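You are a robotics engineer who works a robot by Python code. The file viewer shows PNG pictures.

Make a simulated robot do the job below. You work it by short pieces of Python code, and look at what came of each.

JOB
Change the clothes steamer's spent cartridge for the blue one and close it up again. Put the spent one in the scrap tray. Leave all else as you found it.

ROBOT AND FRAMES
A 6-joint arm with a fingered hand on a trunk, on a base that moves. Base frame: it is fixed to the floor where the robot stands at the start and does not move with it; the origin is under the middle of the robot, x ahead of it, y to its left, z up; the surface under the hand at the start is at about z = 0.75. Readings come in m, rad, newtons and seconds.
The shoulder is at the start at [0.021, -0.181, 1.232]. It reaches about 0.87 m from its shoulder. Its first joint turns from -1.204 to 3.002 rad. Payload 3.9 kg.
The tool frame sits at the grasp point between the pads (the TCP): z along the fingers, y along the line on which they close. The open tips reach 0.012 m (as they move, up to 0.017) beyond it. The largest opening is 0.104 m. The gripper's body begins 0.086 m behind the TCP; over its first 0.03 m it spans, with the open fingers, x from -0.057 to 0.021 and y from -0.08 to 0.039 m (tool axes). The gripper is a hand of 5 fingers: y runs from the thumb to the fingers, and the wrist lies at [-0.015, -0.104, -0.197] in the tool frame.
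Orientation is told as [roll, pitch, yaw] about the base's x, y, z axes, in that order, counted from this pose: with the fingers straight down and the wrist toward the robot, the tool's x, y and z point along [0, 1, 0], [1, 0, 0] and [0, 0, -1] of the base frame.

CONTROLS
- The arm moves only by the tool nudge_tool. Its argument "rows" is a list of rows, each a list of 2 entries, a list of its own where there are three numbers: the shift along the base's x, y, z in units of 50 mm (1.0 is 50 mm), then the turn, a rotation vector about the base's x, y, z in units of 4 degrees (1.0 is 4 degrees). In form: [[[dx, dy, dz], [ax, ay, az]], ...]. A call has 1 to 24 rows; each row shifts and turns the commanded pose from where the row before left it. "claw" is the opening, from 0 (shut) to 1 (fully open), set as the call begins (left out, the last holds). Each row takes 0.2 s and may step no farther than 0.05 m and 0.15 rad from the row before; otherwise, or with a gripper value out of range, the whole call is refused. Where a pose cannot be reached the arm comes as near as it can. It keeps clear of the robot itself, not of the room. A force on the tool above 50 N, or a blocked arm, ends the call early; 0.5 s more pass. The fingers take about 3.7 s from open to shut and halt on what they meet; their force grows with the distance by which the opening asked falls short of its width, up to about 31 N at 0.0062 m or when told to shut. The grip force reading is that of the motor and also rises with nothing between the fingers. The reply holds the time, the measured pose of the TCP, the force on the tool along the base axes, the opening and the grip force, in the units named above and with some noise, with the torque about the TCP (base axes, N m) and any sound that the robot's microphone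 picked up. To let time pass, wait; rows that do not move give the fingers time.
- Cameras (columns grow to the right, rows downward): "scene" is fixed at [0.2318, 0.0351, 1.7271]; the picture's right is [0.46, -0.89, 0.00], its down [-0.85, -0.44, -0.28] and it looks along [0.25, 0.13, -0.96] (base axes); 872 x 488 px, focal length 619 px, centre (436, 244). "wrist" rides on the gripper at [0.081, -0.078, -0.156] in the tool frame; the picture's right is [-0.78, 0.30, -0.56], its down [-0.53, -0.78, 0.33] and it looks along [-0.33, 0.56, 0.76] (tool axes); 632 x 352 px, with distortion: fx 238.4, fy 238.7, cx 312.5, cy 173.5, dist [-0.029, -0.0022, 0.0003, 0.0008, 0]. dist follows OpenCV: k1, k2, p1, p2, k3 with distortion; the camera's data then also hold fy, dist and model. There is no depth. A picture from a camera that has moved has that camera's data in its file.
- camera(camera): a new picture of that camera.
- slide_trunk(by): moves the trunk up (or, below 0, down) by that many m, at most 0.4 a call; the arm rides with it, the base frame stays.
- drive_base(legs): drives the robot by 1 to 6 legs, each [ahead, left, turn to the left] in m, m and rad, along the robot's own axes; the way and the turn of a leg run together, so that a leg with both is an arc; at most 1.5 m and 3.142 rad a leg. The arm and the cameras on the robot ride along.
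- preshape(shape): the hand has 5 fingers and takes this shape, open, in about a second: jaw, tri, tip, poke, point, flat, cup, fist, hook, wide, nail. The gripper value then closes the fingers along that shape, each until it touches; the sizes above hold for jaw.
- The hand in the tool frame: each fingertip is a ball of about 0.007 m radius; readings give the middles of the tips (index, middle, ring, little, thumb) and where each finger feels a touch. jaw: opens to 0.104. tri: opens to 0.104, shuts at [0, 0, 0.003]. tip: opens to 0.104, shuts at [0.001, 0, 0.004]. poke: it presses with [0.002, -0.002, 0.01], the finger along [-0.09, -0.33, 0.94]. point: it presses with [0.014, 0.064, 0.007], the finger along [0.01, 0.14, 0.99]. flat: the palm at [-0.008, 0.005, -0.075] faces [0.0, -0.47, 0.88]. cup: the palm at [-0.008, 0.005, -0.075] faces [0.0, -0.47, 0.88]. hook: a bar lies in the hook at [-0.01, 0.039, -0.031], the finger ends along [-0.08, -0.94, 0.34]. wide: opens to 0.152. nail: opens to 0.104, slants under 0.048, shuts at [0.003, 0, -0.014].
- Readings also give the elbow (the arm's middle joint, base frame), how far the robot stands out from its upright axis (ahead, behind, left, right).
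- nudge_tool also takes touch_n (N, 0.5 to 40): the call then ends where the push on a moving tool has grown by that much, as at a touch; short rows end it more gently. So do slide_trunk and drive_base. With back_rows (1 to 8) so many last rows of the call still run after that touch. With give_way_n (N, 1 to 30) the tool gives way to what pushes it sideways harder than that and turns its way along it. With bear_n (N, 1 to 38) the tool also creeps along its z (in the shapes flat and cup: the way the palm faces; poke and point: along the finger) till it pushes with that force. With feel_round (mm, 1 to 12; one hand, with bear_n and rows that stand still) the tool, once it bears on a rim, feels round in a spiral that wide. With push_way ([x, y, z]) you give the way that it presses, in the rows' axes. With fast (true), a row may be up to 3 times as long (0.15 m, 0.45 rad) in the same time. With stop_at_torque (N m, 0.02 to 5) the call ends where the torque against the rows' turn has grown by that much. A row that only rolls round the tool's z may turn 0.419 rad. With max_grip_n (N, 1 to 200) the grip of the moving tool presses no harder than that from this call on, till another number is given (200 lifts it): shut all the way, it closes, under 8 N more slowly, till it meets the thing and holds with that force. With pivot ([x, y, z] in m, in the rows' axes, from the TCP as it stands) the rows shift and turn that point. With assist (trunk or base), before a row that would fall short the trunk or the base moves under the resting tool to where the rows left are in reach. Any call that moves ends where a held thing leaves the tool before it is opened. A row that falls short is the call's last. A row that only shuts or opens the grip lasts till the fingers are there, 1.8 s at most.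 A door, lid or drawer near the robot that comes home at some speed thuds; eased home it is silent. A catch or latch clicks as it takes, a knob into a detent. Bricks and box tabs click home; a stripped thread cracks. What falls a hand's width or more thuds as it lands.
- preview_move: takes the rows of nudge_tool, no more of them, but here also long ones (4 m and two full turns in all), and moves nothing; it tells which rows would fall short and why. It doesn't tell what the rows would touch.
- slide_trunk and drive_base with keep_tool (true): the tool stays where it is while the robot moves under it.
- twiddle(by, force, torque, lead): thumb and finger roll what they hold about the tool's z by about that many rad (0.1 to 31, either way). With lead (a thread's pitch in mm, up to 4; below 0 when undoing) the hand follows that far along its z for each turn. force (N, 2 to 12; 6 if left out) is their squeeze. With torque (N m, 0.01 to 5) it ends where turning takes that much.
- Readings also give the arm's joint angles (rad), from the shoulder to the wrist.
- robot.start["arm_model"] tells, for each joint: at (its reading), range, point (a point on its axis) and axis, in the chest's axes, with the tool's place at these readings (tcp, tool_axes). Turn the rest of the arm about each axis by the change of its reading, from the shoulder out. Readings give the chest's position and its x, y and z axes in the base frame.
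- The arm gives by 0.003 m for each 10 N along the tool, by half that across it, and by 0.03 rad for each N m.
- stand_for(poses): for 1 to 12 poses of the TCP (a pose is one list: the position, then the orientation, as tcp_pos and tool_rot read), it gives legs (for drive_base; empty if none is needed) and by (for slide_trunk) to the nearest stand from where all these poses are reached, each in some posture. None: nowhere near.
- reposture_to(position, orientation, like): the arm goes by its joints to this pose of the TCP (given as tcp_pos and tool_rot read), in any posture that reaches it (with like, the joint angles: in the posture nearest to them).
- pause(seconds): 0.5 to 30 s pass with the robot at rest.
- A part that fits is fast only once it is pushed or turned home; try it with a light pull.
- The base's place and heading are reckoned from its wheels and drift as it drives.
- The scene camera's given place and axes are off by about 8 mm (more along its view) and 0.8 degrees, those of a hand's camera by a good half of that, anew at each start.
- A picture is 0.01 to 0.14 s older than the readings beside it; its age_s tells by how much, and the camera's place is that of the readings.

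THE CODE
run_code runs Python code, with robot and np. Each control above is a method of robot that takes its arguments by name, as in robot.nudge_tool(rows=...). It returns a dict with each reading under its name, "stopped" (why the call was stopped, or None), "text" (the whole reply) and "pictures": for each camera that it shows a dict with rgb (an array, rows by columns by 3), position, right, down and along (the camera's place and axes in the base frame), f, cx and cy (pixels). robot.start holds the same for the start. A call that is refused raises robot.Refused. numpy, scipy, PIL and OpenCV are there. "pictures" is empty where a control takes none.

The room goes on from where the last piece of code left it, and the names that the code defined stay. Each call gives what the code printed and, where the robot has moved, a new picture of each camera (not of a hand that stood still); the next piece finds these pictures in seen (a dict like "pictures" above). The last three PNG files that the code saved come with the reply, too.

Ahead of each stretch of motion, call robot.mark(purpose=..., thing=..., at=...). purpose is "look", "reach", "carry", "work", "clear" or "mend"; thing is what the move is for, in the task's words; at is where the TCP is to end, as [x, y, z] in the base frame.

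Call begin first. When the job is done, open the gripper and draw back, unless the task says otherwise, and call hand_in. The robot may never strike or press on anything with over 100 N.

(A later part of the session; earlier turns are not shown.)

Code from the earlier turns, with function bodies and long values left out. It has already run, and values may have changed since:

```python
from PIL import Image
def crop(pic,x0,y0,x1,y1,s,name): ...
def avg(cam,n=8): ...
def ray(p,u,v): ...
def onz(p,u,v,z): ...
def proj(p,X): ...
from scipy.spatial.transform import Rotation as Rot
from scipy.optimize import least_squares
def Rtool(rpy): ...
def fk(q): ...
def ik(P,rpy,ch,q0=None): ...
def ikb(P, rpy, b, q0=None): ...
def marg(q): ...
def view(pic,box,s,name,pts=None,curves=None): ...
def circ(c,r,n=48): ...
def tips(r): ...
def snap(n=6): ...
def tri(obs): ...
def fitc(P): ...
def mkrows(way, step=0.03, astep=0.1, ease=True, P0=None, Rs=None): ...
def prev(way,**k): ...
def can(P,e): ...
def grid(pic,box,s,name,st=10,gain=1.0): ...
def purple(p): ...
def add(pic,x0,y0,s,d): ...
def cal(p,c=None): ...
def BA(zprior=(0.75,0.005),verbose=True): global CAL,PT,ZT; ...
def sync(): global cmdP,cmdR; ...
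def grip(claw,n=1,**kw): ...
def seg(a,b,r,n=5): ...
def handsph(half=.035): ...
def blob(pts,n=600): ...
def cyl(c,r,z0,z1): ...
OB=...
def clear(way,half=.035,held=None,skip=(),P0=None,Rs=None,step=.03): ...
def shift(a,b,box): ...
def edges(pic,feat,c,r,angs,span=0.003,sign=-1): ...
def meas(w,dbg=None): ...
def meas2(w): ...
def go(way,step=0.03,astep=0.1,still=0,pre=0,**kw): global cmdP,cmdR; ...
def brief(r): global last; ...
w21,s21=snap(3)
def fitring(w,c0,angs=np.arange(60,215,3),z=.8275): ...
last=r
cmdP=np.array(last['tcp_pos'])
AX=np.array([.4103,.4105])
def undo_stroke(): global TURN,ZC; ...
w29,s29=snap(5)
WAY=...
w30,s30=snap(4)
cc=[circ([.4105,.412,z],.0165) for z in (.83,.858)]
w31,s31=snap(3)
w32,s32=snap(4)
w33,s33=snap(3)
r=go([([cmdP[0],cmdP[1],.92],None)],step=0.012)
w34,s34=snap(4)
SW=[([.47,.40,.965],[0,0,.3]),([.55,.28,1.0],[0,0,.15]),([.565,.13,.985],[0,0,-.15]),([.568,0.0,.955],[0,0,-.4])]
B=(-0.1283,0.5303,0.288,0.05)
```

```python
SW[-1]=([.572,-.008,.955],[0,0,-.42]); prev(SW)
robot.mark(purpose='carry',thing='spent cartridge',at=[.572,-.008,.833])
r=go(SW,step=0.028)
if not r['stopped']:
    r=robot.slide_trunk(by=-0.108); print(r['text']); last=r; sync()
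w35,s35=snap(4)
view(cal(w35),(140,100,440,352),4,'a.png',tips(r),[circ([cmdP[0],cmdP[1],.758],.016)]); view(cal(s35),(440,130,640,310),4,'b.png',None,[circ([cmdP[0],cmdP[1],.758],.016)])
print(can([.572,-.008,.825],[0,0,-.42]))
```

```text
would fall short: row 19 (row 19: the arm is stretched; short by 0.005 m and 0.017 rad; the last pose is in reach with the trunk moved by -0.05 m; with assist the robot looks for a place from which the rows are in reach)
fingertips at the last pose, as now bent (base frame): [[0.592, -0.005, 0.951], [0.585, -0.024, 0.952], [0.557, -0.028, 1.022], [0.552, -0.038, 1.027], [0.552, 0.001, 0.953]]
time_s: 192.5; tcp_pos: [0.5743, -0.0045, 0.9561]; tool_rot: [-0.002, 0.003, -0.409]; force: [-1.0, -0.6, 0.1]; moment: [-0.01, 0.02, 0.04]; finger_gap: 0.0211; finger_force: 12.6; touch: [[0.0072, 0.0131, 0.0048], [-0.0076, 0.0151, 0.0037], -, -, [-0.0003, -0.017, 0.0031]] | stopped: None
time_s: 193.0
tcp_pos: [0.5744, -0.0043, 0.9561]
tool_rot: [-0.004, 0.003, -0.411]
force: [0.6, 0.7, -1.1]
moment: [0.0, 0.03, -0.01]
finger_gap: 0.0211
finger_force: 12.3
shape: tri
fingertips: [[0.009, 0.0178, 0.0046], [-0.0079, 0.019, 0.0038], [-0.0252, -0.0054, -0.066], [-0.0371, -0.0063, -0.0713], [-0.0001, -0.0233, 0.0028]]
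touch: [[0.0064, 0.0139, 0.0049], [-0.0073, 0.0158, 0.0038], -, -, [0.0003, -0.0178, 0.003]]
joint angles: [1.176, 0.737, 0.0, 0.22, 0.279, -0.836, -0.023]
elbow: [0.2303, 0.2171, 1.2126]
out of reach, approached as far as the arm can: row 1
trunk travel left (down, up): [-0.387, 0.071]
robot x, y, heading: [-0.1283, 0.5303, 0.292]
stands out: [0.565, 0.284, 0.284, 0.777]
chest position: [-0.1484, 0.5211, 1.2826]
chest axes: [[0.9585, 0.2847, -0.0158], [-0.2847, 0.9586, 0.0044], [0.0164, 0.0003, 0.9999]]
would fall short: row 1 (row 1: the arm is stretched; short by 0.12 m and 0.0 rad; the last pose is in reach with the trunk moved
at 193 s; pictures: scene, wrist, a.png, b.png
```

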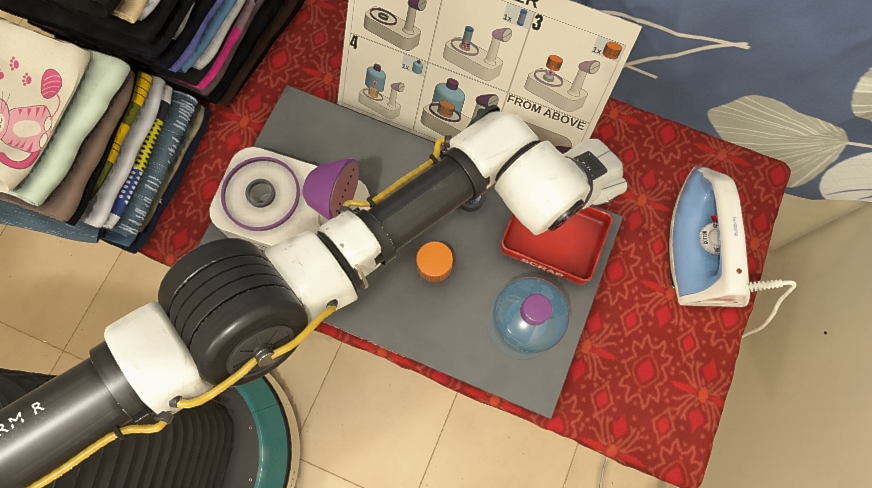

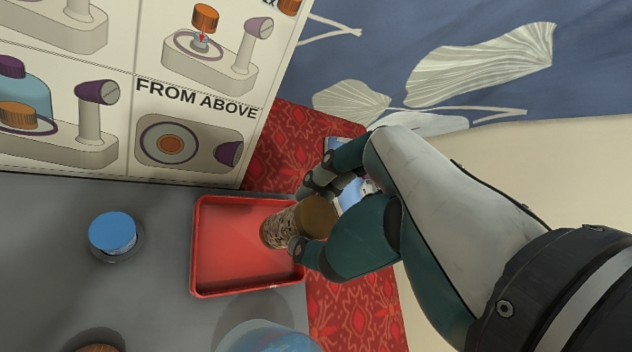

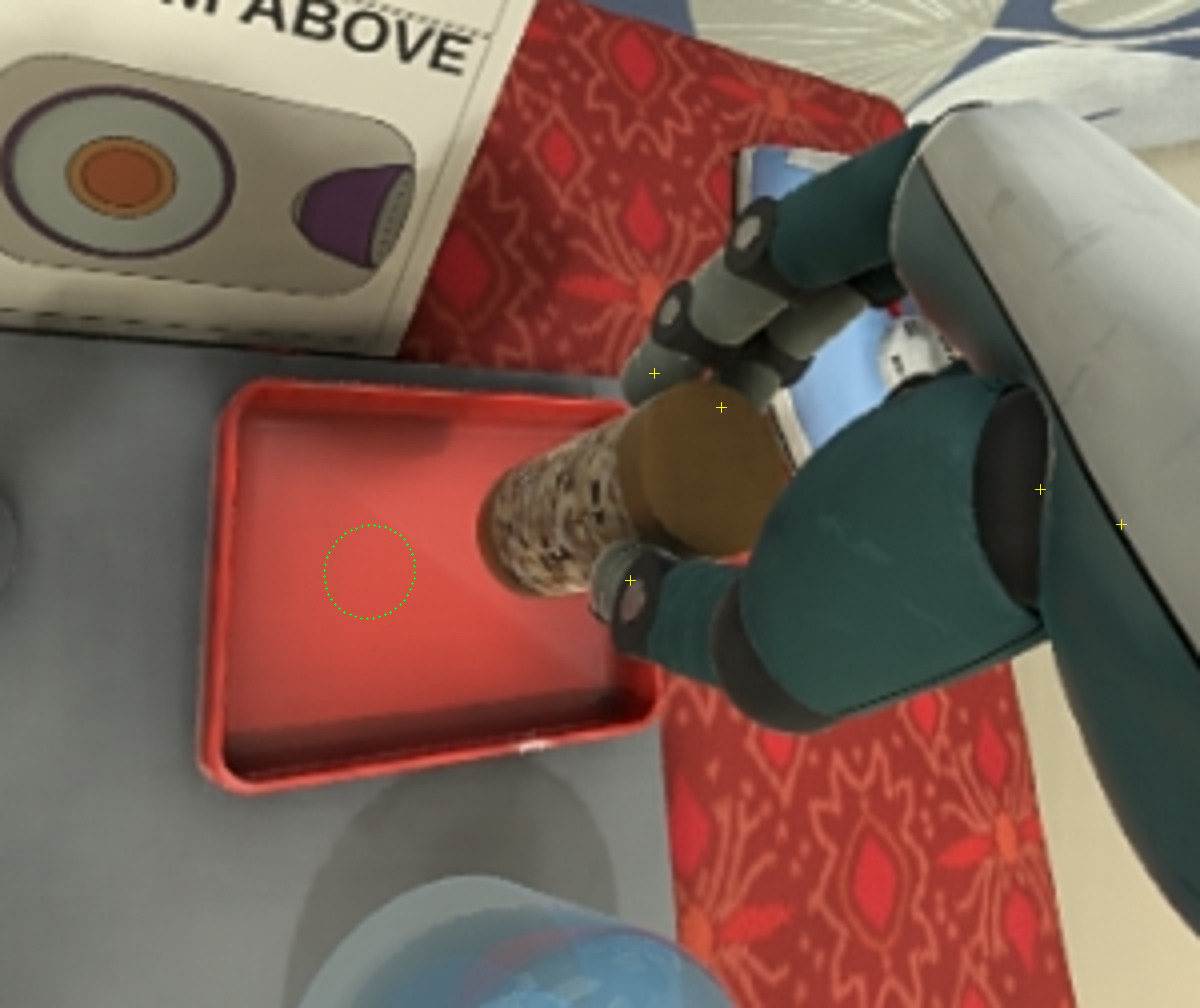

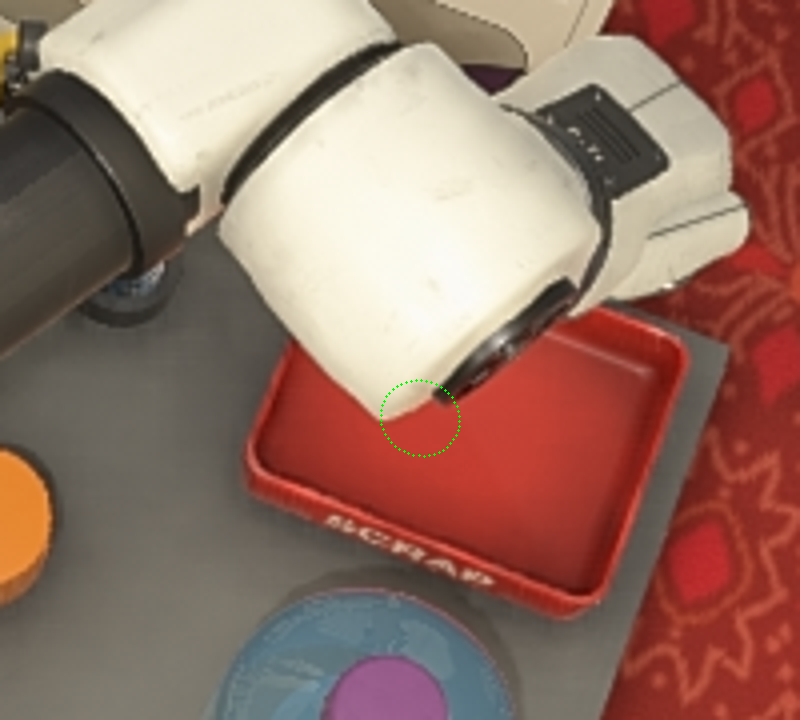

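```python
cmdR=Rot.from_euler('xyz',[0,0,-.41])
robot.mark(purpose='carry',thing='spent cartridge',at=[.563,.006,.833])
r=go([([.563,.006,.956],[0,0,-.42])])
r=robot.slide_trunk(by=-0.112); print(r['text']); last=r; sync()
print(can([.565,.004,.825],[0,0,-.42]))
```

```text
time_s: 194.7; tcp_pos: [0.5594, 0.0062, 0.9581]; tool_rot: [-0.005, 0.0, -0.423]; force: [0.3, -0.2, -0.3]; moment: [-0.03, 0.01, 0.03]; finger_gap: 0.0212; finger_force: 17.6; touch: [[0.0077, 0.0133, 0.0044], [-0.0067, 0.0147, 0.0048], -, -, [0.0013, -0.0173, 0.0035]] | stopped: None
time_s: 196.7
tcp_pos: [0.5597, 0.007, 0.848]
tool_rot: [-0.005, -0.001, -0.423]
force: [-0.8, 0.6, -0.6]
moment: [0.03, -0.01, 0.0]
finger_gap: 0.0225
finger_force: 17.5
shape: tri
fingertips: [[0.0092, 0.017, 0.0061], [-0.0094, 0.0191, 0.0025], [-0.0252, -0.0054, -0.066], [-0.0371, -0.0063, -0.0713], [0.0011, -0.0235, 0.0027]]
touch: [[0.0085, 0.0131, 0.0049], [-0.0071, 0.0142, 0.0033], -, -, [0.0017, -0.0173, 0.0035]]
joint angles: [0.726, 0.857, 0.0, 0.944, 0.497, -1.117, 0.267]
elbow: [0.176, 0.1706, 1.0108]
trunk travel left (down, up): [-0.275, 0.183]
robot x, y, heading: [-0.1283, 0.5303, 0.292]
stands out: [0.554, 0.284, 0.284, 0.761]
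chest position: [-0.1303, 0.5256, 1.1699]
chest axes: [[0.9546, 0.2839, -0.0902], [-0.2847, 0.9586, 0.0043], [0.0877, 0.0216, 0.9959]]
every row is in reach
at 197 s; pictures: scene, wrist
```

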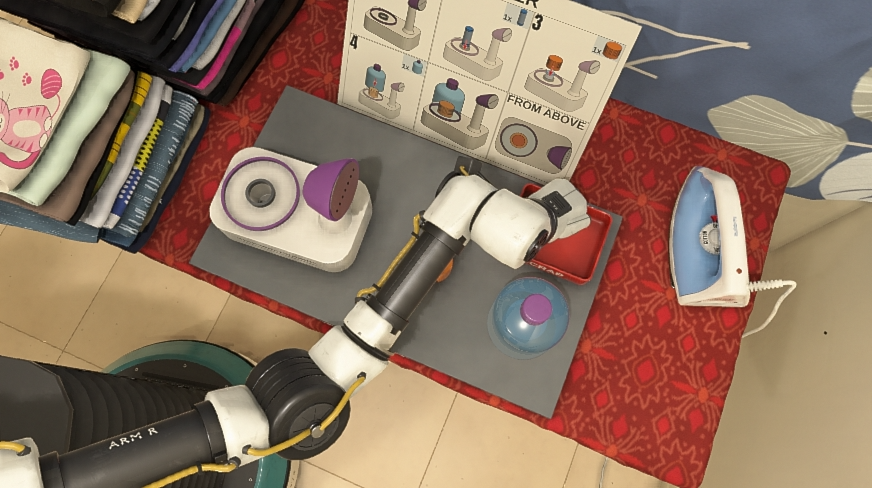

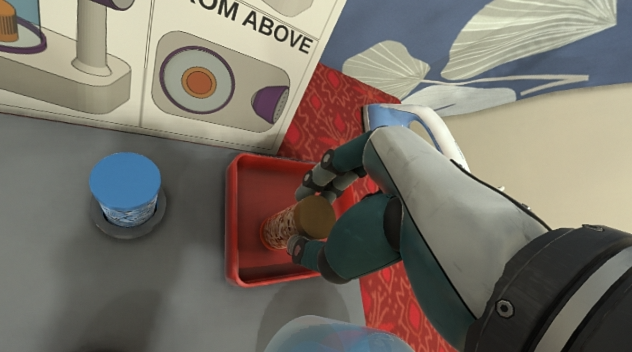

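```python
robot.mark(purpose='carry',thing='spent cartridge',at=[.571,-.004,.832])
r=go([([.571,-.004,.842],[0.004,0,-.42]),([.571,-.004,.82],None)],step=0.003,touch_n=2.0)
w36,s36=snap(4)
def fittop(w,c0,r0=.0165):
    p=cal(w); a=w['rgb'].astype(float); return p
view(cal(w35),(60,180,170,290),8,'a.png',None,[circ(PT['ctop'],.0165)]); view(cal(w36),(50,120,200,270),6,'b.png',None,[circ(PT['ctop'],.0165)])
view(cal(w36),(200,130,400,330),4,'c.png',tips(r))
```

```text
time_s: 199.4; tcp_pos: [0.5708, -0.0031, 0.835]; tool_rot: [-0.005, 0.0, -0.421]; force: [-0.1, 0.2, -0.5]; moment: [0.03, -0.01, -0.02]; finger_gap: 0.0214; finger_force: 13.7; touch: [[0.0073, 0.0136, 0.0052], [-0.0077, 0.0148, 0.0043], -, -, [0.0004, -0.0176, 0.0034]] | stopped: stopped in row 11: the force on the tool changed by as much as was asked; the commanded pose now lies on the row's line, as far along as the tool got
at 199 s; pictures: scene, wrist, a.png, b.png, c.png
```

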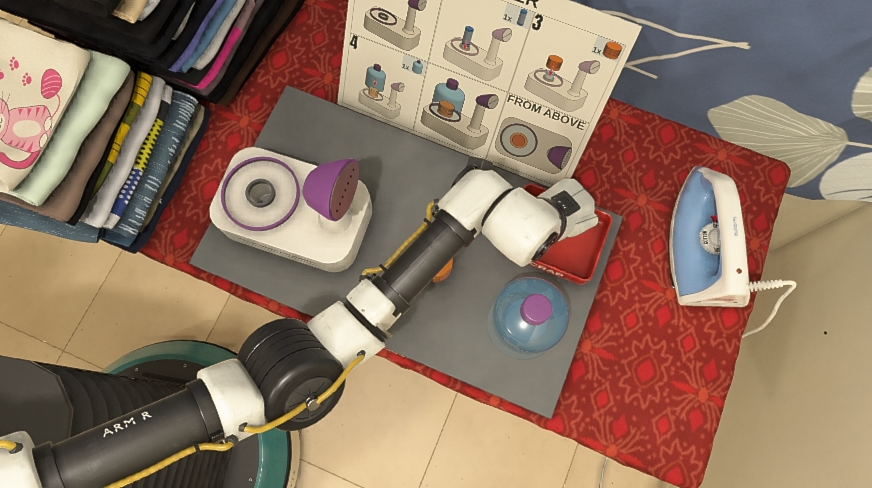

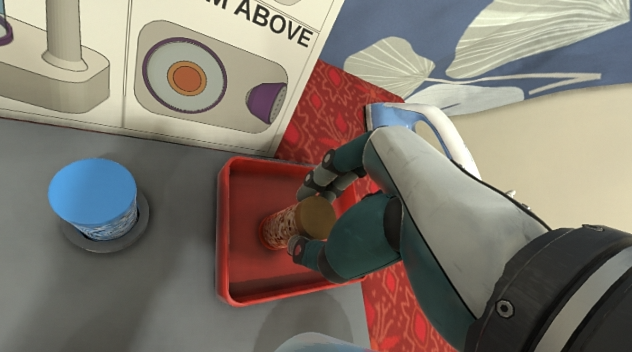

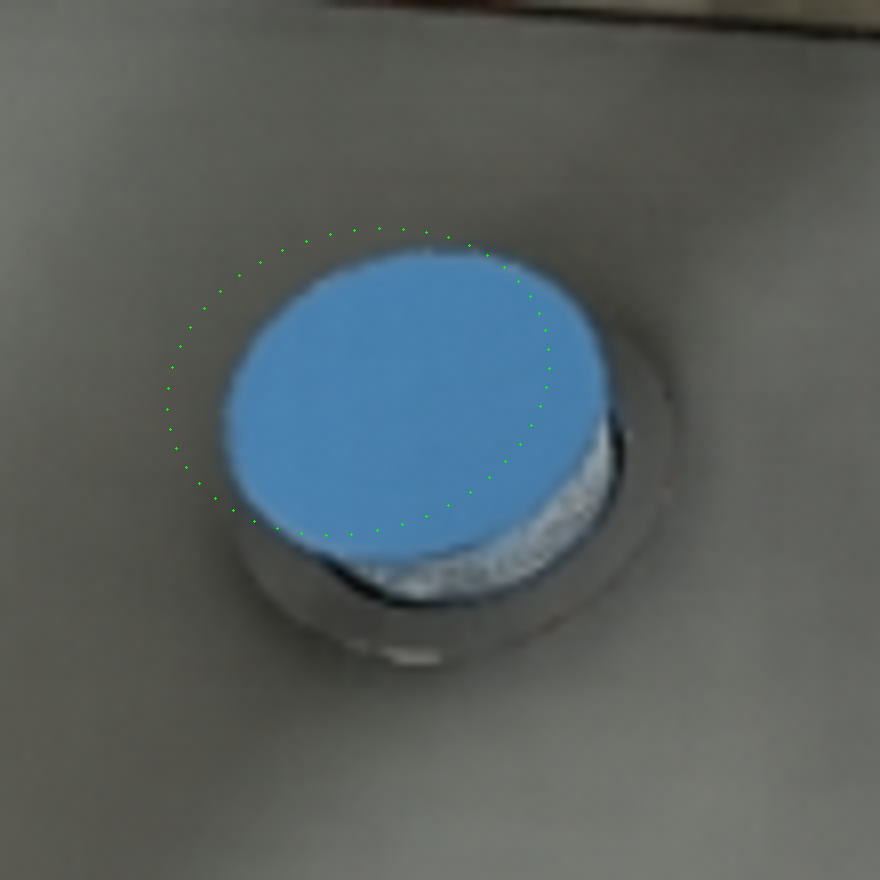

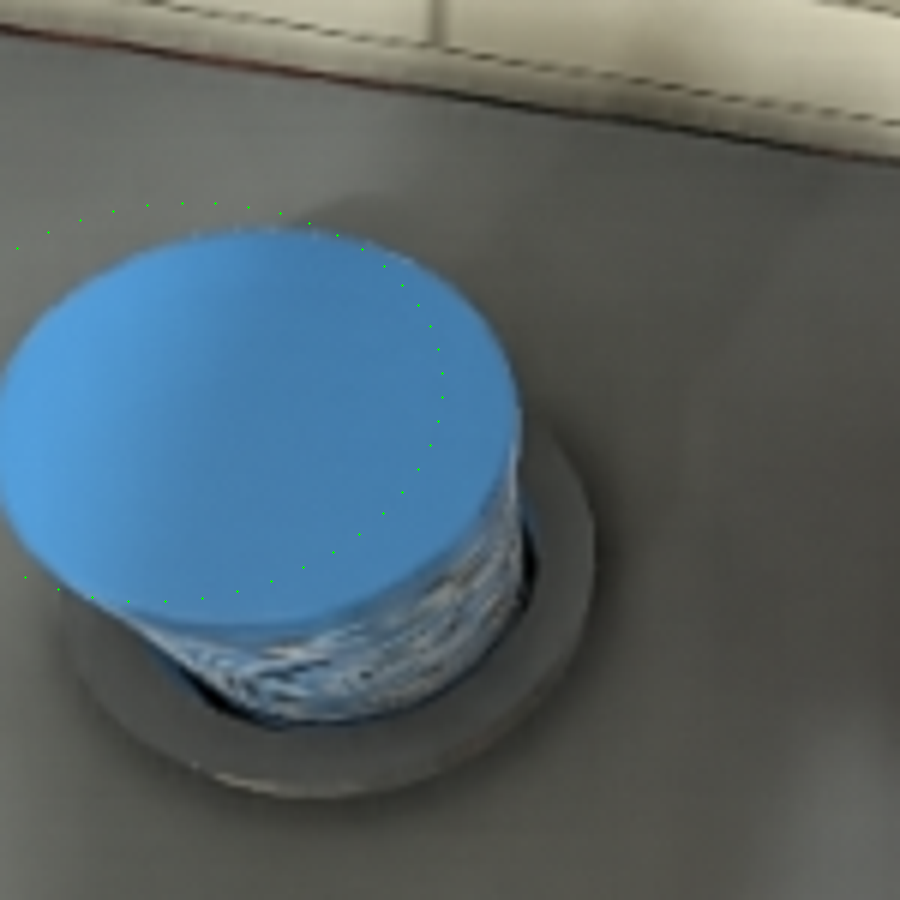

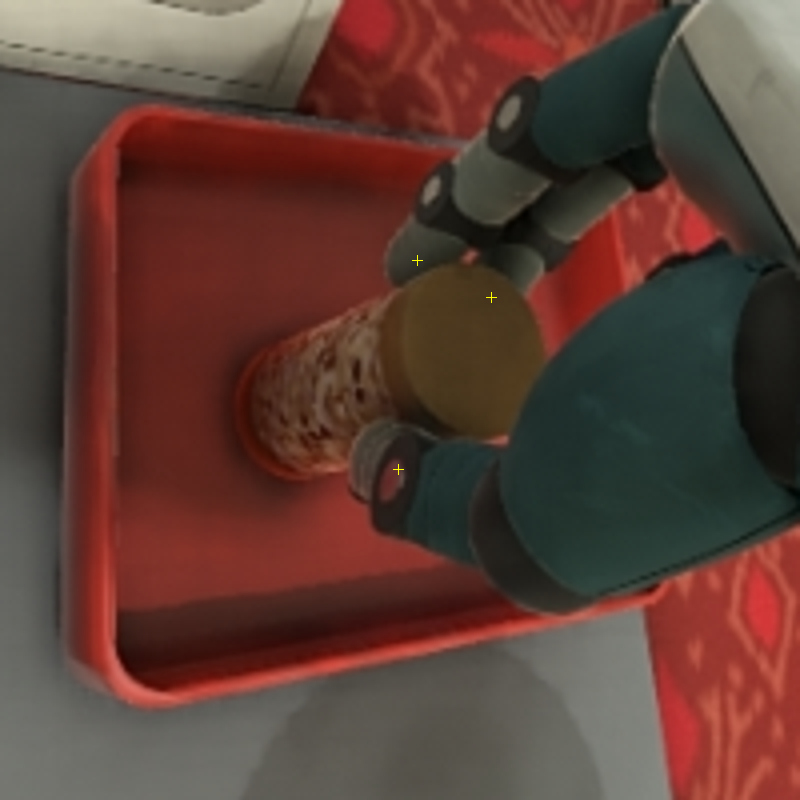

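```python
CB,e=tri([(cal(w35),60+417/8,180+404/8),(cal(w36),50+262/6,120+427/6),(cal(w29),320+659/8,70+318/8)]); print(CB,e)
OB['blue']=cyl(CB,.017,.76,CB[2]); OB['spent']=cyl([.571,-.003],.017,.76,.845)
WAY=[([.571,0.0,.872],[0,0,-.38]),([CB[0],.08,.885],[0,0,.25]),([CB[0],CB[1],.868],[0,0,.45])]
clear(WAY+[([CB[0],CB[1],.831],None)],half=.036); prev(WAY+[([CB[0],CB[1],.831],None)])
robot.mark(purpose='clear',thing='spent cartridge',at=[.571,0,.872])
r=grip(0.55)
robot.mark(purpose='reach',thing='blue cartridge',at=[CB[0],CB[1],.832])
r=go(WAY,step=0.02)
w37,s37=snap(4)
view(cal(w37),(200,130,400,330),5,'a.png',tips(r),[circ(CB,.0165)])
view(cal(s37),(280,110,640,360),3,'b.png')
```

```text
[0.5734 0.1264 0.8403] [0.0003, 0.0005, 0.0007]
12 rows {'head': (0.055, 12), 'stem': (0.082, 12), 'base': (0.121, 12), 'blue': (0.008, 12), 'tank': (0.043, 1), 'card': (0.065, 12), 'cap': (0.065, 12), 'spent': (0.008, 1)}
every row is in reach
fingertips at the last pose, as now bent (base frame): [[0.586, 0.141, 0.825], [0.595, 0.126, 0.825], [0.581, 0.1, 0.895], [0.585, 0.089, 0.9], [0.553, 0.116, 0.826]]
time_s: 200.9; tcp_pos: [0.5706, -0.0032, 0.8349]; tool_rot: [-0.005, 0.0, -0.421]; force: [-0.3, 0.5, 0.3]; mean force: [-0.03, -0.12, 0.16]; moment: [0.02, 0.02, 0.02]; finger_gap: 0.057; finger_force: 0.1 | stopped: None
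time_s: 204.6; tcp_pos: [0.5746, 0.1228, 0.8671]; tool_rot: [0.005, 0.001, 0.441]; force: [-0.3, -0.1, 0.4]; moment: [0.04, 0.02, -0.02]; finger_gap: 0.057; finger_force: 0.2 | stopped: None
at 205 s; pictures: scene, wrist, a.png, b.png
```

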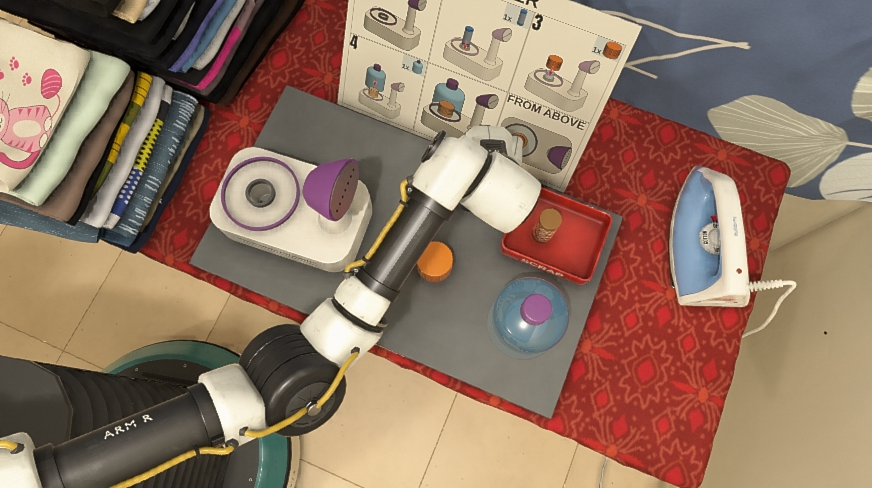

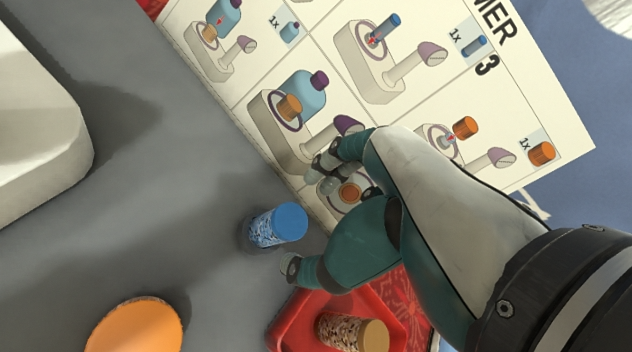

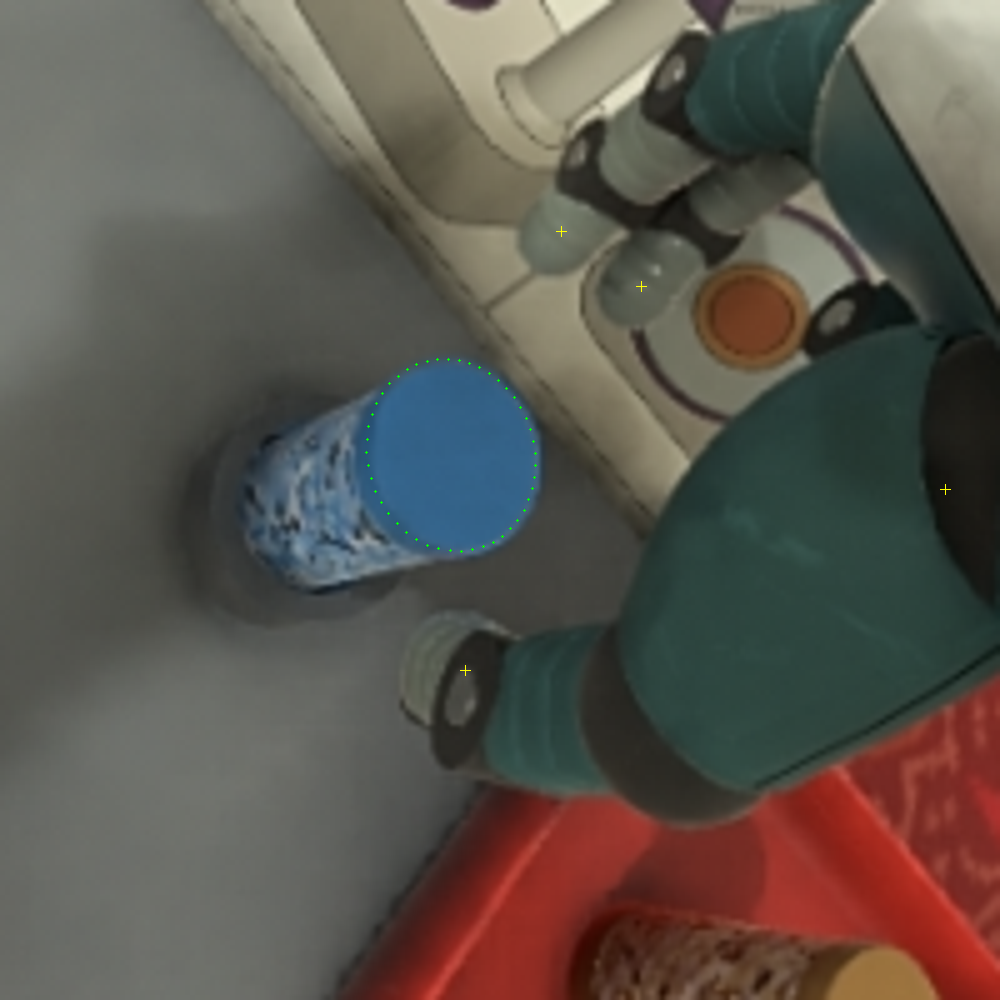

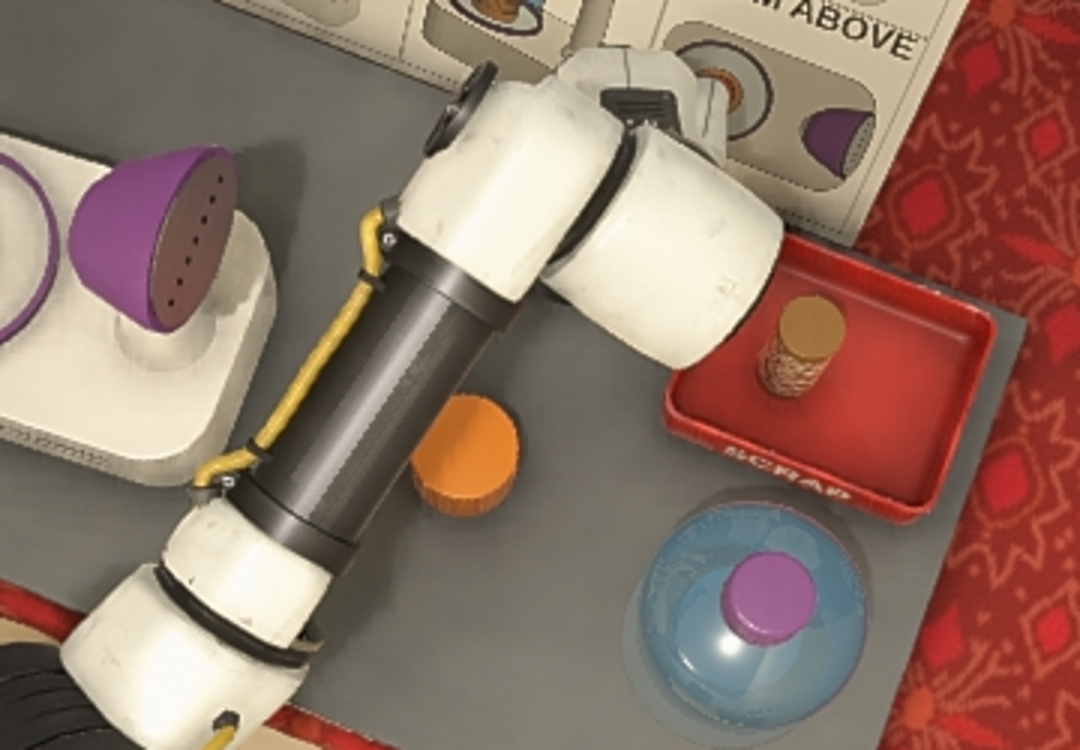

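```python
sync(); cmdR=Rot.from_euler('xyz',last['tool_rot'])
robot.mark(purpose='reach',thing='blue cartridge',at=[.573,.1266,.830])
r=go([([.573,.1266,.830],[0,0,.44])],step=0.015,claw=0.48)
r=grip(0,n=3,max_grip_n=18); print(r['fingertips'])
w38,s38=snap(3)
robot.mark(purpose='carry',thing='blue cartridge',at=[.41,.412,.847])
r=go([(cmdP+[0,0,.035],None)],step=0.008)
w39,s39=snap(4)
im=Image.new('RGB',(1440,1200))
for i,w in enumerate((w34,w35,w38,w39)):
    im.paste(Image.fromarray(w['rgb']).crop((235,175,355,275)).resize((720,600),Image.LANCZOS),(i%2*720,i//2*600))
im.save('a.png')
BW=[([.57,.15,.945],[0,0,.42]),([.56,.28,.99],[0,0,.35]),([.47,.40,.955],[0,0,.3]),([.41,.412,.918],[0,0,.3])]
clear(BW,half=.022,held=(.018,.075),skip=('blue',)); prev(BW)
```

```text
time_s: 205.8; tcp_pos: [0.5724, 0.1311, 0.8302]; tool_rot: [0.005, 0.001, 0.441]; force: [-0.3, -0.3, 0.3]; moment: [-0.02, 0.0, 0.01]; finger_gap: 0.0488; finger_force: 0.0 | stopped: None
time_s: 208.1; tcp_pos: [0.5724, 0.131, 0.8306]; tool_rot: [0.005, 0.001, 0.441]; force: [-0.3, 0.4, 0.2]; mean force: [-0.01, 0.03, 0.11]; moment: [-0.01, 0.0, 0.01]; finger_gap: 0.0244; finger_force: 15.2; touch: [[0.0055, 0.0127, 0.0042], [-0.0083, 0.0157, 0.0042], -, -, [-0.0013, -0.0165, 0.0027]] | stopped: None
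[[0.0088, 0.0171, 0.0038], [-0.0092, 0.0201, 0.0041], [-0.025, -0.0074, -0.0629], [-0.0363, -0.007, -0.0685], [0.0012, -0.0227, 0.0026]]
time_s: 209.7; tcp_pos: [0.572, 0.1289, 0.8644]; tool_rot: [0.005, 0.001, 0.441]; force: [-0.2, -0.7, -1.0]; moment: [0.0, 0.04, 0.02]; finger_gap: 0.0233; finger_force: 18.3; touch: [[0.0074, 0.0121, 0.004], [-0.0067, 0.016, 0.0044], -, -, [-0.0016, -0.0162, 0.0025]] | stopped: None
16 rows {'head': (0.043, 16), 'stem': (0.047, 16), 'base': (0.016, 16), 'tank': (0.124, 1), 'card': (0.078, 1), 'cap': (0.082, 1), 'spent': (0.095, 1)}
every row is in reach
fingertips at the last pose, as now bent (base frame): [[0.422, 0.428, 0.913], [0.431, 0.413, 0.913], [0.413, 0.39, 0.983], [0.416, 0.378, 0.987], [0.389, 0.408, 0.914]]
at 210 s; pictures: scene, wrist, a.png
```

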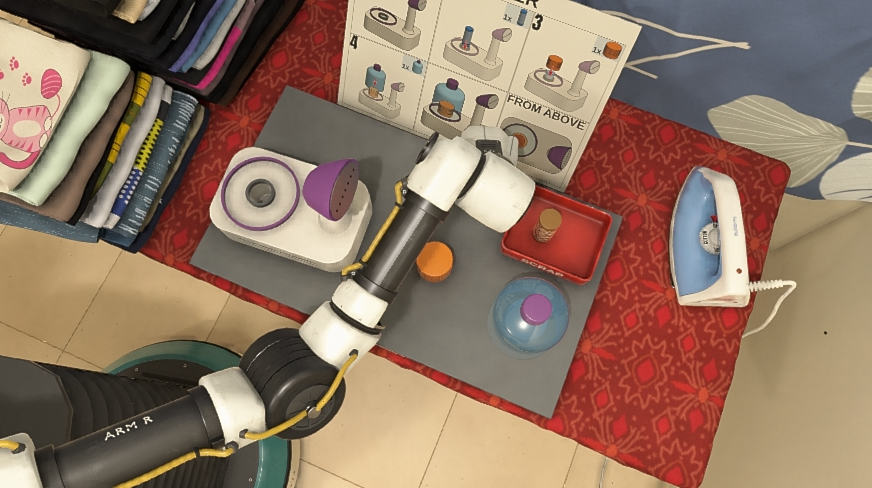

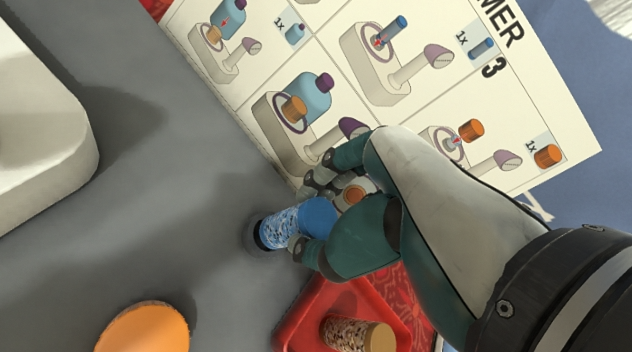

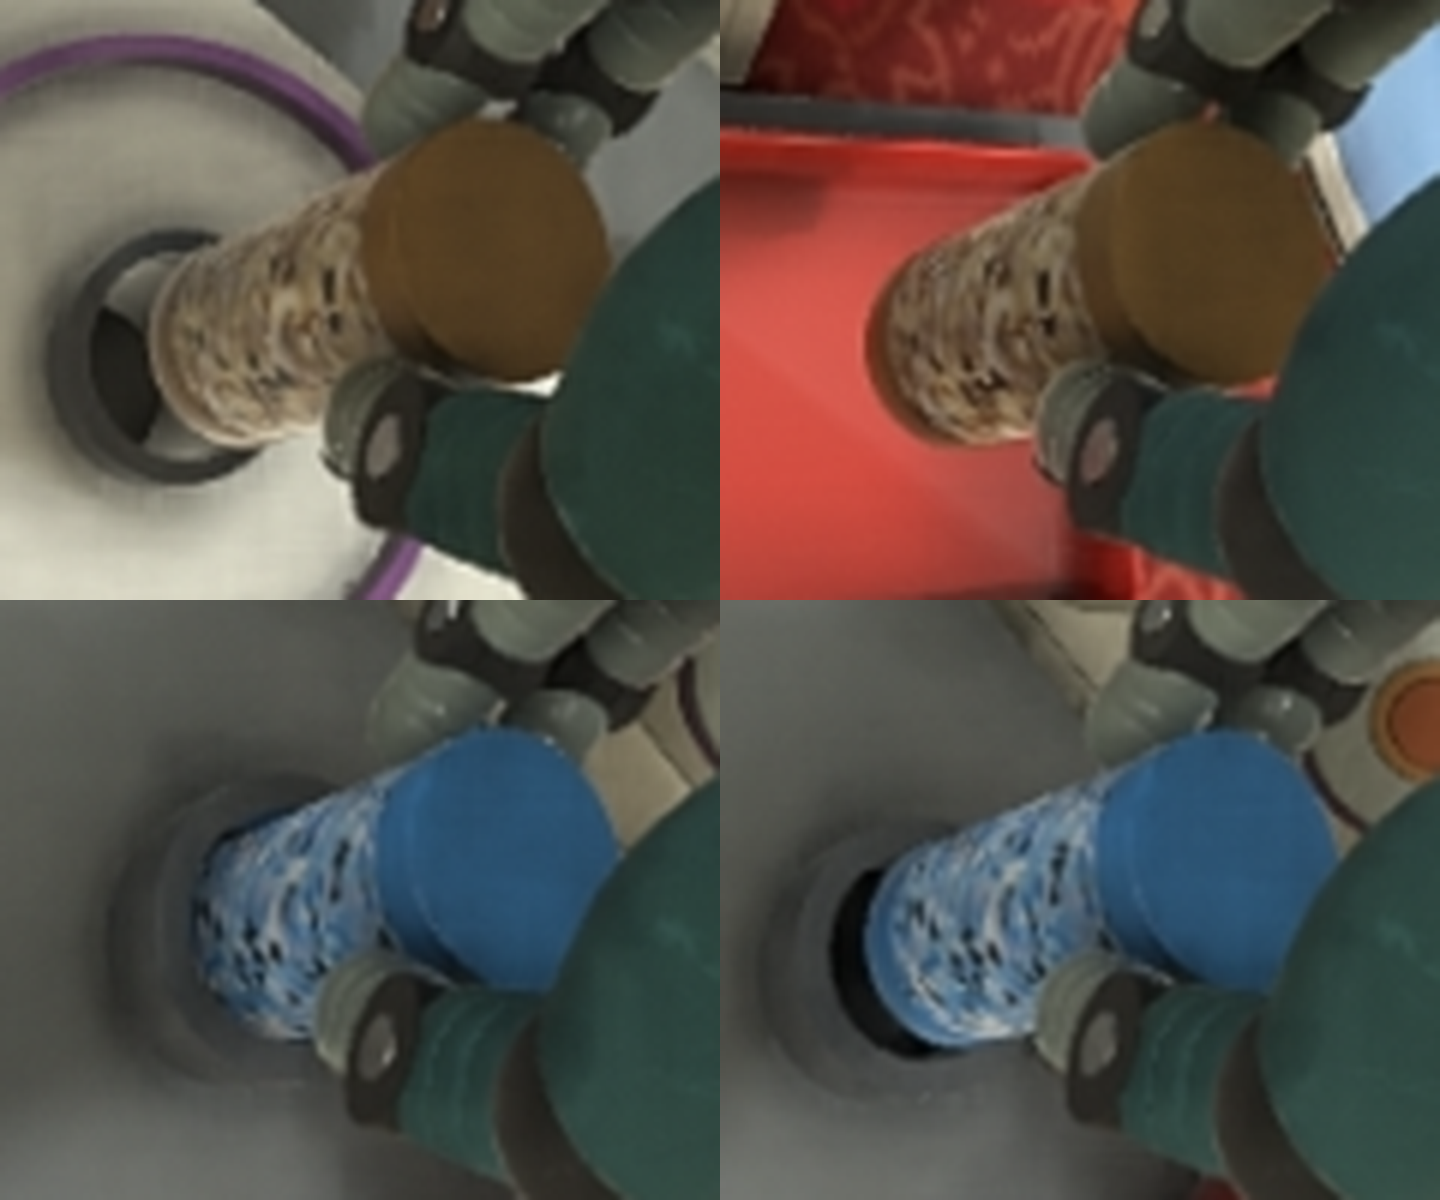

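```python
BW[-1]=([.41,.4105,.915],[0,0,.3])
robot.mark(purpose='carry',thing='blue cartridge',at=[.41,.412,.847])
r=go(BW,step=0.028)
w40,s40=snap(5); print(fitring(w40,AX),fitring(w34,AX),w34['r']['tcp_pos'])
im=Image.new('RGB',(1440,1200))
for i,w in enumerate((w34,w40)):
    im.paste(Image.fromarray(w['rgb']).crop((235,175,355,275)).resize((720,600),Image.LANCZOS),(i%2*720,0))
for i,w in enumerate((s34,s40)):
    im.paste(Image.fromarray(w['rgb']).crop((228,160,288,210)).resize((720,600),Image.LANCZOS),(i%2*720,600))
im.save('a.png')
```

```text
time_s: 213.9; tcp_pos: [0.4082, 0.4149, 0.9121]; tool_rot: [0.003, -0.001, 0.302]; force: [0.1, -0.7, -0.8]; moment: [-0.03, -0.04, -0.01]; finger_gap: 0.0231; finger_force: 18.0; touch: [[0.0067, 0.0122, 0.0036], [-0.0078, 0.0157, 0.0041], -, -, [-0.0001, -0.0175, 0.0028]] | stopped: None
(array([0.412 , 0.4104, 0.0609]), np.float64(0.00013310384694949153)) (array([0.4108, 0.4098, 0.0604]), np.float64(0.00013243405014820442)) [0.4108, 0.4119, 0.9193]
at 214 s; pictures: scene, wrist, a.png
```

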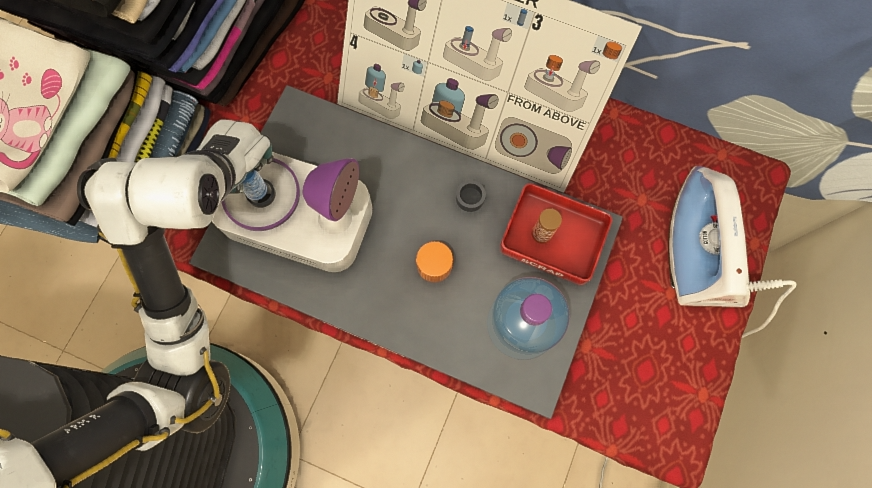

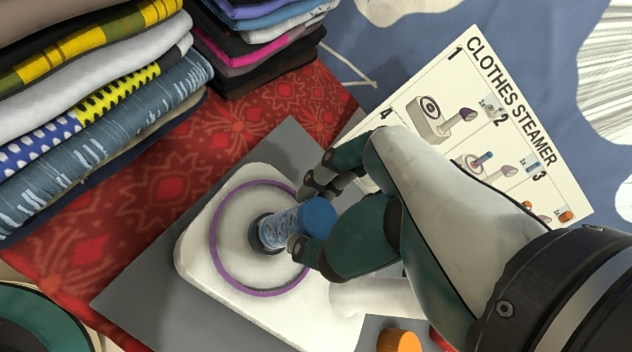

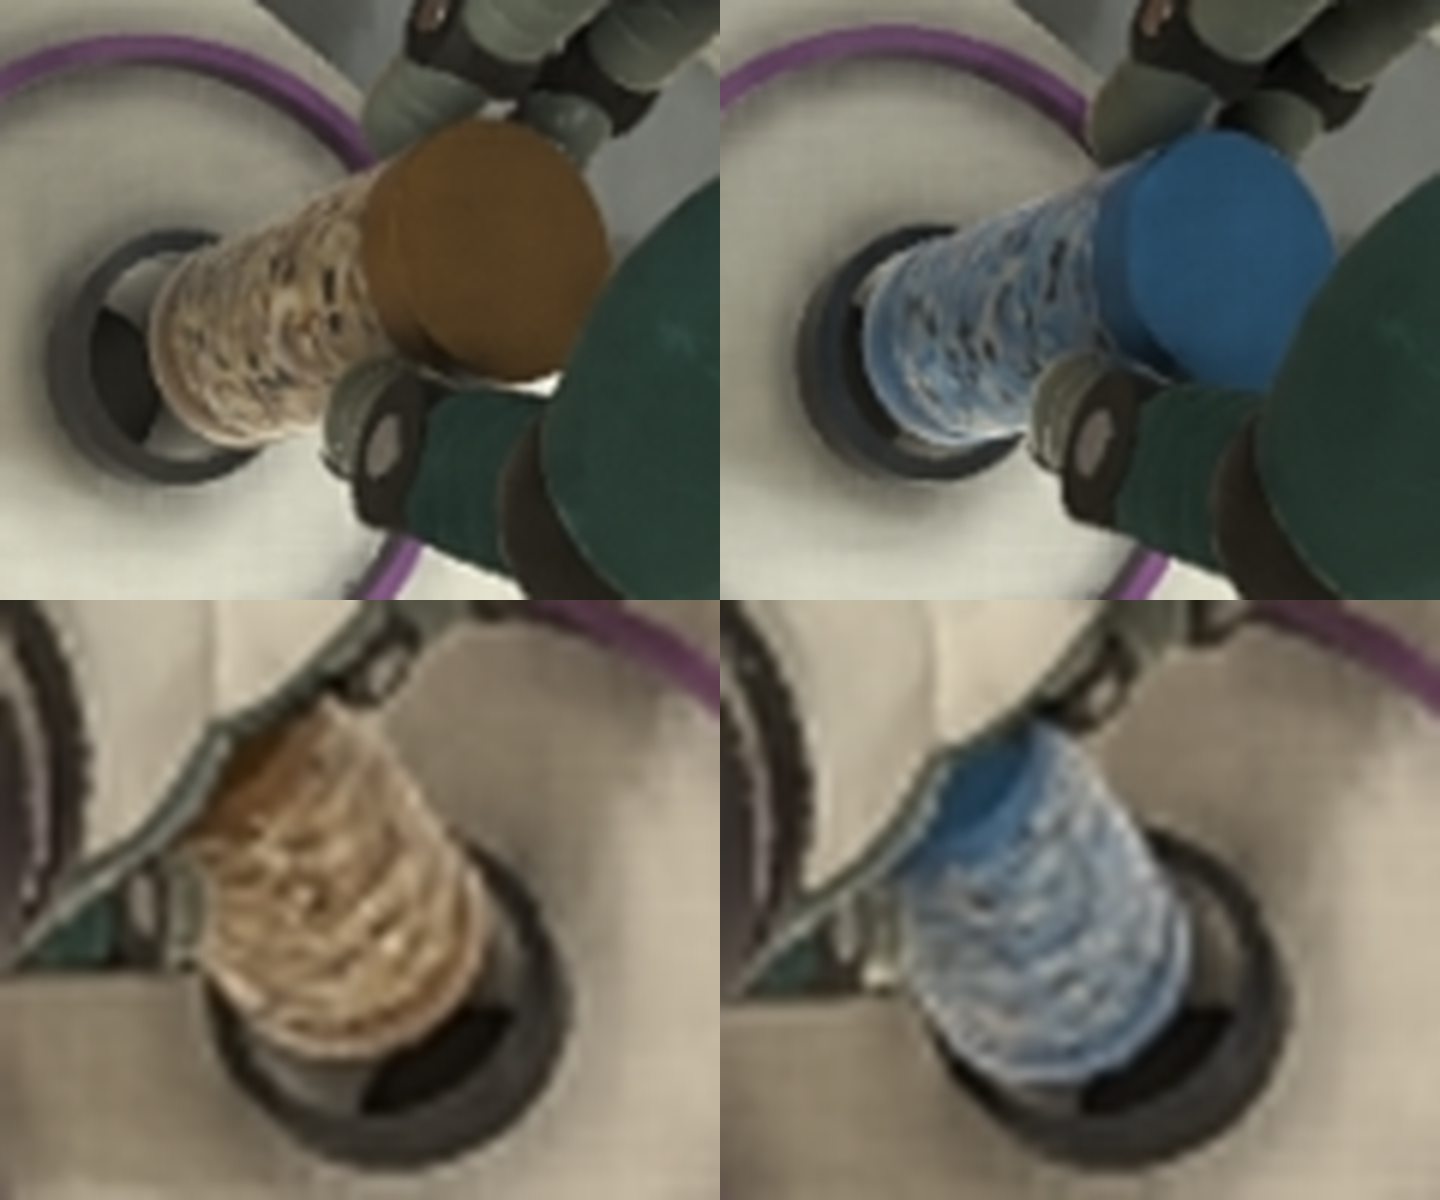

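```python
def ring3(w,c0,angs,R=0.061):
    p=cal(w); a=w['rgb'].astype(float); s=a.sum(2)+1; fp=(a[...,0]+a[...,2]-2*a[...,1])/s
    c=fitring(w,c0,angs)[0]; er=edges(p,fp,[c[0],c[1],.8275],c[2],np.radians(angs),.003)
    s_=least_squares(lambda x:np.linalg.norm(np.array([onz(p,*e,x[2]) for e in er])[:,:2]-x[:2],axis=1)-R,[c[0],c[1],.8275],loss='soft_l1',f_scale=.0003); return s_.x
for n,w in dict(w32=w32,w33=w33,w34=w34,w40=w40).items():
    c=ring3(w,AX,np.arange(45,215,3)); print(n,c,np.array(w['r']['tcp_pos'])-c)
# cartridge bottom edge and neck top edge by hand
pw=cal(w40); ps=cal(s40)
bw=[(235+(x-720)/6,175+y/6) for x,y in [(893,265),(872,298),(862,340),(870,385),(897,422),(940,443)]]
bs=[(228+(x-720)/12,160+(y-600)/12) for x,y in [(1187,905),(1191,960),(1165,1020),(1110,1065),(1040,1083),(980,1066),(935,1020)]]
nw=[(235+(x-720)/6,175+y/6) for x,y in [(935,226),(880,236),(832,275),(815,345),(830,420),(880,468),(935,480),(990,463)]]
ns=[(228+(x-720)/12,160+(y-600)/12) for x,y in [(1160,826),(1240,880),(1280,980),(1250,1080),(1170,1140),(1080,1152),(990,1120),(935,1050)]]
def fit3(obs,x0):
    def f(x): return np.concatenate([np.linalg.norm(np.array([onz(p,*e,x[2]) for e in E])[:,:2]-x[:2],axis=1)-x[3] for p,E in obs])
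    s=least_squares(f,x0); return s.x,np.std(s.fun)
print('bottom',fit3([(pw,bw),(ps,bs)],[.41,.41,.84,.016])); print('neck',fit3([(pw,nw),(ps,ns)],[.41,.41,.825,.022]))
for z in (.838,.842): print(z,fitc([onz(pw,*e,z) for e in bw]),fitc([onz(ps,*e,z) for e in bs]))
for z in (.825,): print(z,fitc([onz(pw,*e,z) for e in nw]),fitc([onz(ps,*e,z) for e in ns]))
view(cal(s39),(228,160,288,220),14,'a.png',None,[circ([.4105,.4125,.825],r_) for r_ in (.018,.0225)])
```

```text
w32 [0.4124 0.4095 0.8271] [-0.003   0.0035  0.0199]
w33 [0.4122 0.4099 0.8273] [-0.0038  0.002   0.0418]
w34 [0.4118 0.4093 0.8254] [-0.001   0.0026  0.0939]
w40 [0.4122 0.4103 0.8277] [-0.004   0.0046  0.0844]
bottom (array([0.4077, 0.4133, 0.8503, 0.0169]), np.float64(0.0002022864174701013))
neck (array([0.4098, 0.412 , 0.8349, 0.022 ]), np.float64(0.00038395844942812926))
0.838 (array([0.4122, 0.4107]), np.float64(0.01714937264197265), np.float64(0.00012047661497073773)) (array([0.4104, 0.419 ]), np.float64(0.017263359819991237), np.float64(0.00015689387556547878))
0.842 (array([0.4105, 0.4116]), np.float64(0.016852544273491196), np.float64(0.00011839135635478943)) (array([0.4096, 0.4172]), np.float64(0.01718511997271212), np.float64(0.00015618281161305215))
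0.825 (array([0.4138, 0.4098]), np.float64(0.022677809666652806), np.float64(0.0002363477860616988)) (array([0.4118, 0.4165]), np.float64(0.02256321564355876), np.float64(0.0003621861501357978))
at 214 s; pictures: a.png
```

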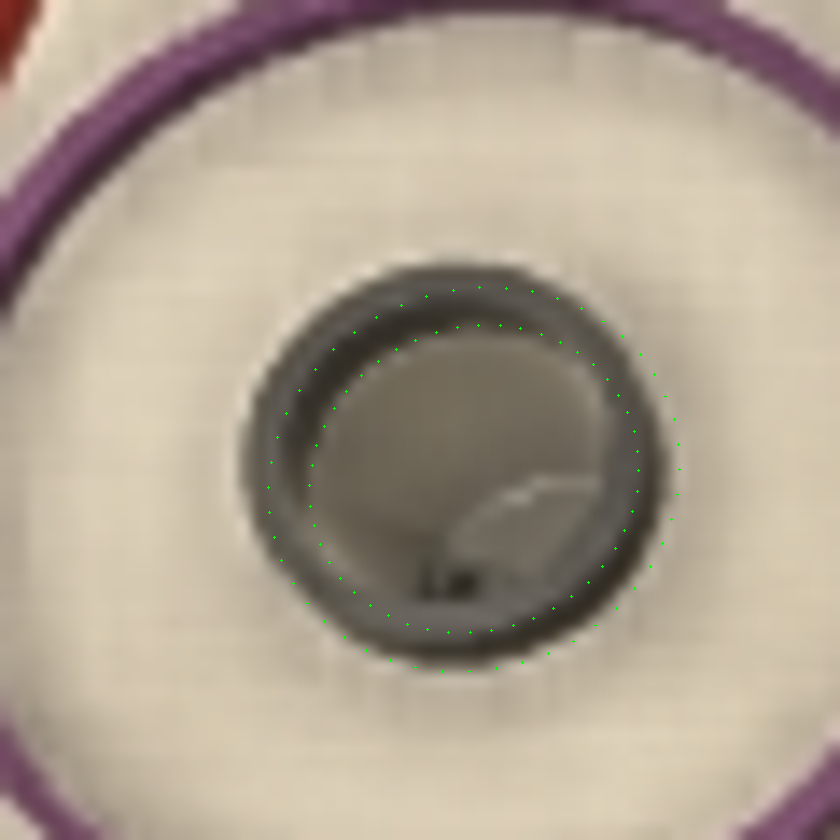

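```python
sync(); P=cmdP+[.002,-.0014,0]
robot.mark(purpose='carry',thing='blue cartridge',at=[P[0],P[1],.847])
r=go([([P[0],P[1],.904],None),([P[0],P[1],.885],None),([P[0]-.0003,P[1]+.0003,.853],None)],step=0.004,touch_n=4,still=2)
w41,s41=snap(3)
view(cal(w41),(200,130,400,330),4,'a.png',tips(r),cc)
```

```text
time_s: 218.5; tcp_pos: [0.4099, 0.413, 0.8552]; tool_rot: [0.005, -0.001, 0.304]; force: [-1.0, 2.8, -0.6]; mean force: [-0.23, 1.4, -0.24]; moment: [0.01, 0.02, 0.03]; finger_gap: 0.0238; finger_force: 18.2; touch: [[0.0056, 0.0129, 0.0044], [-0.009, 0.0151, 0.0036], -, -, [-0.0012, -0.0169, 0.0025]] | stopped: None
at 218 s; pictures: scene, wrist, a.png
```

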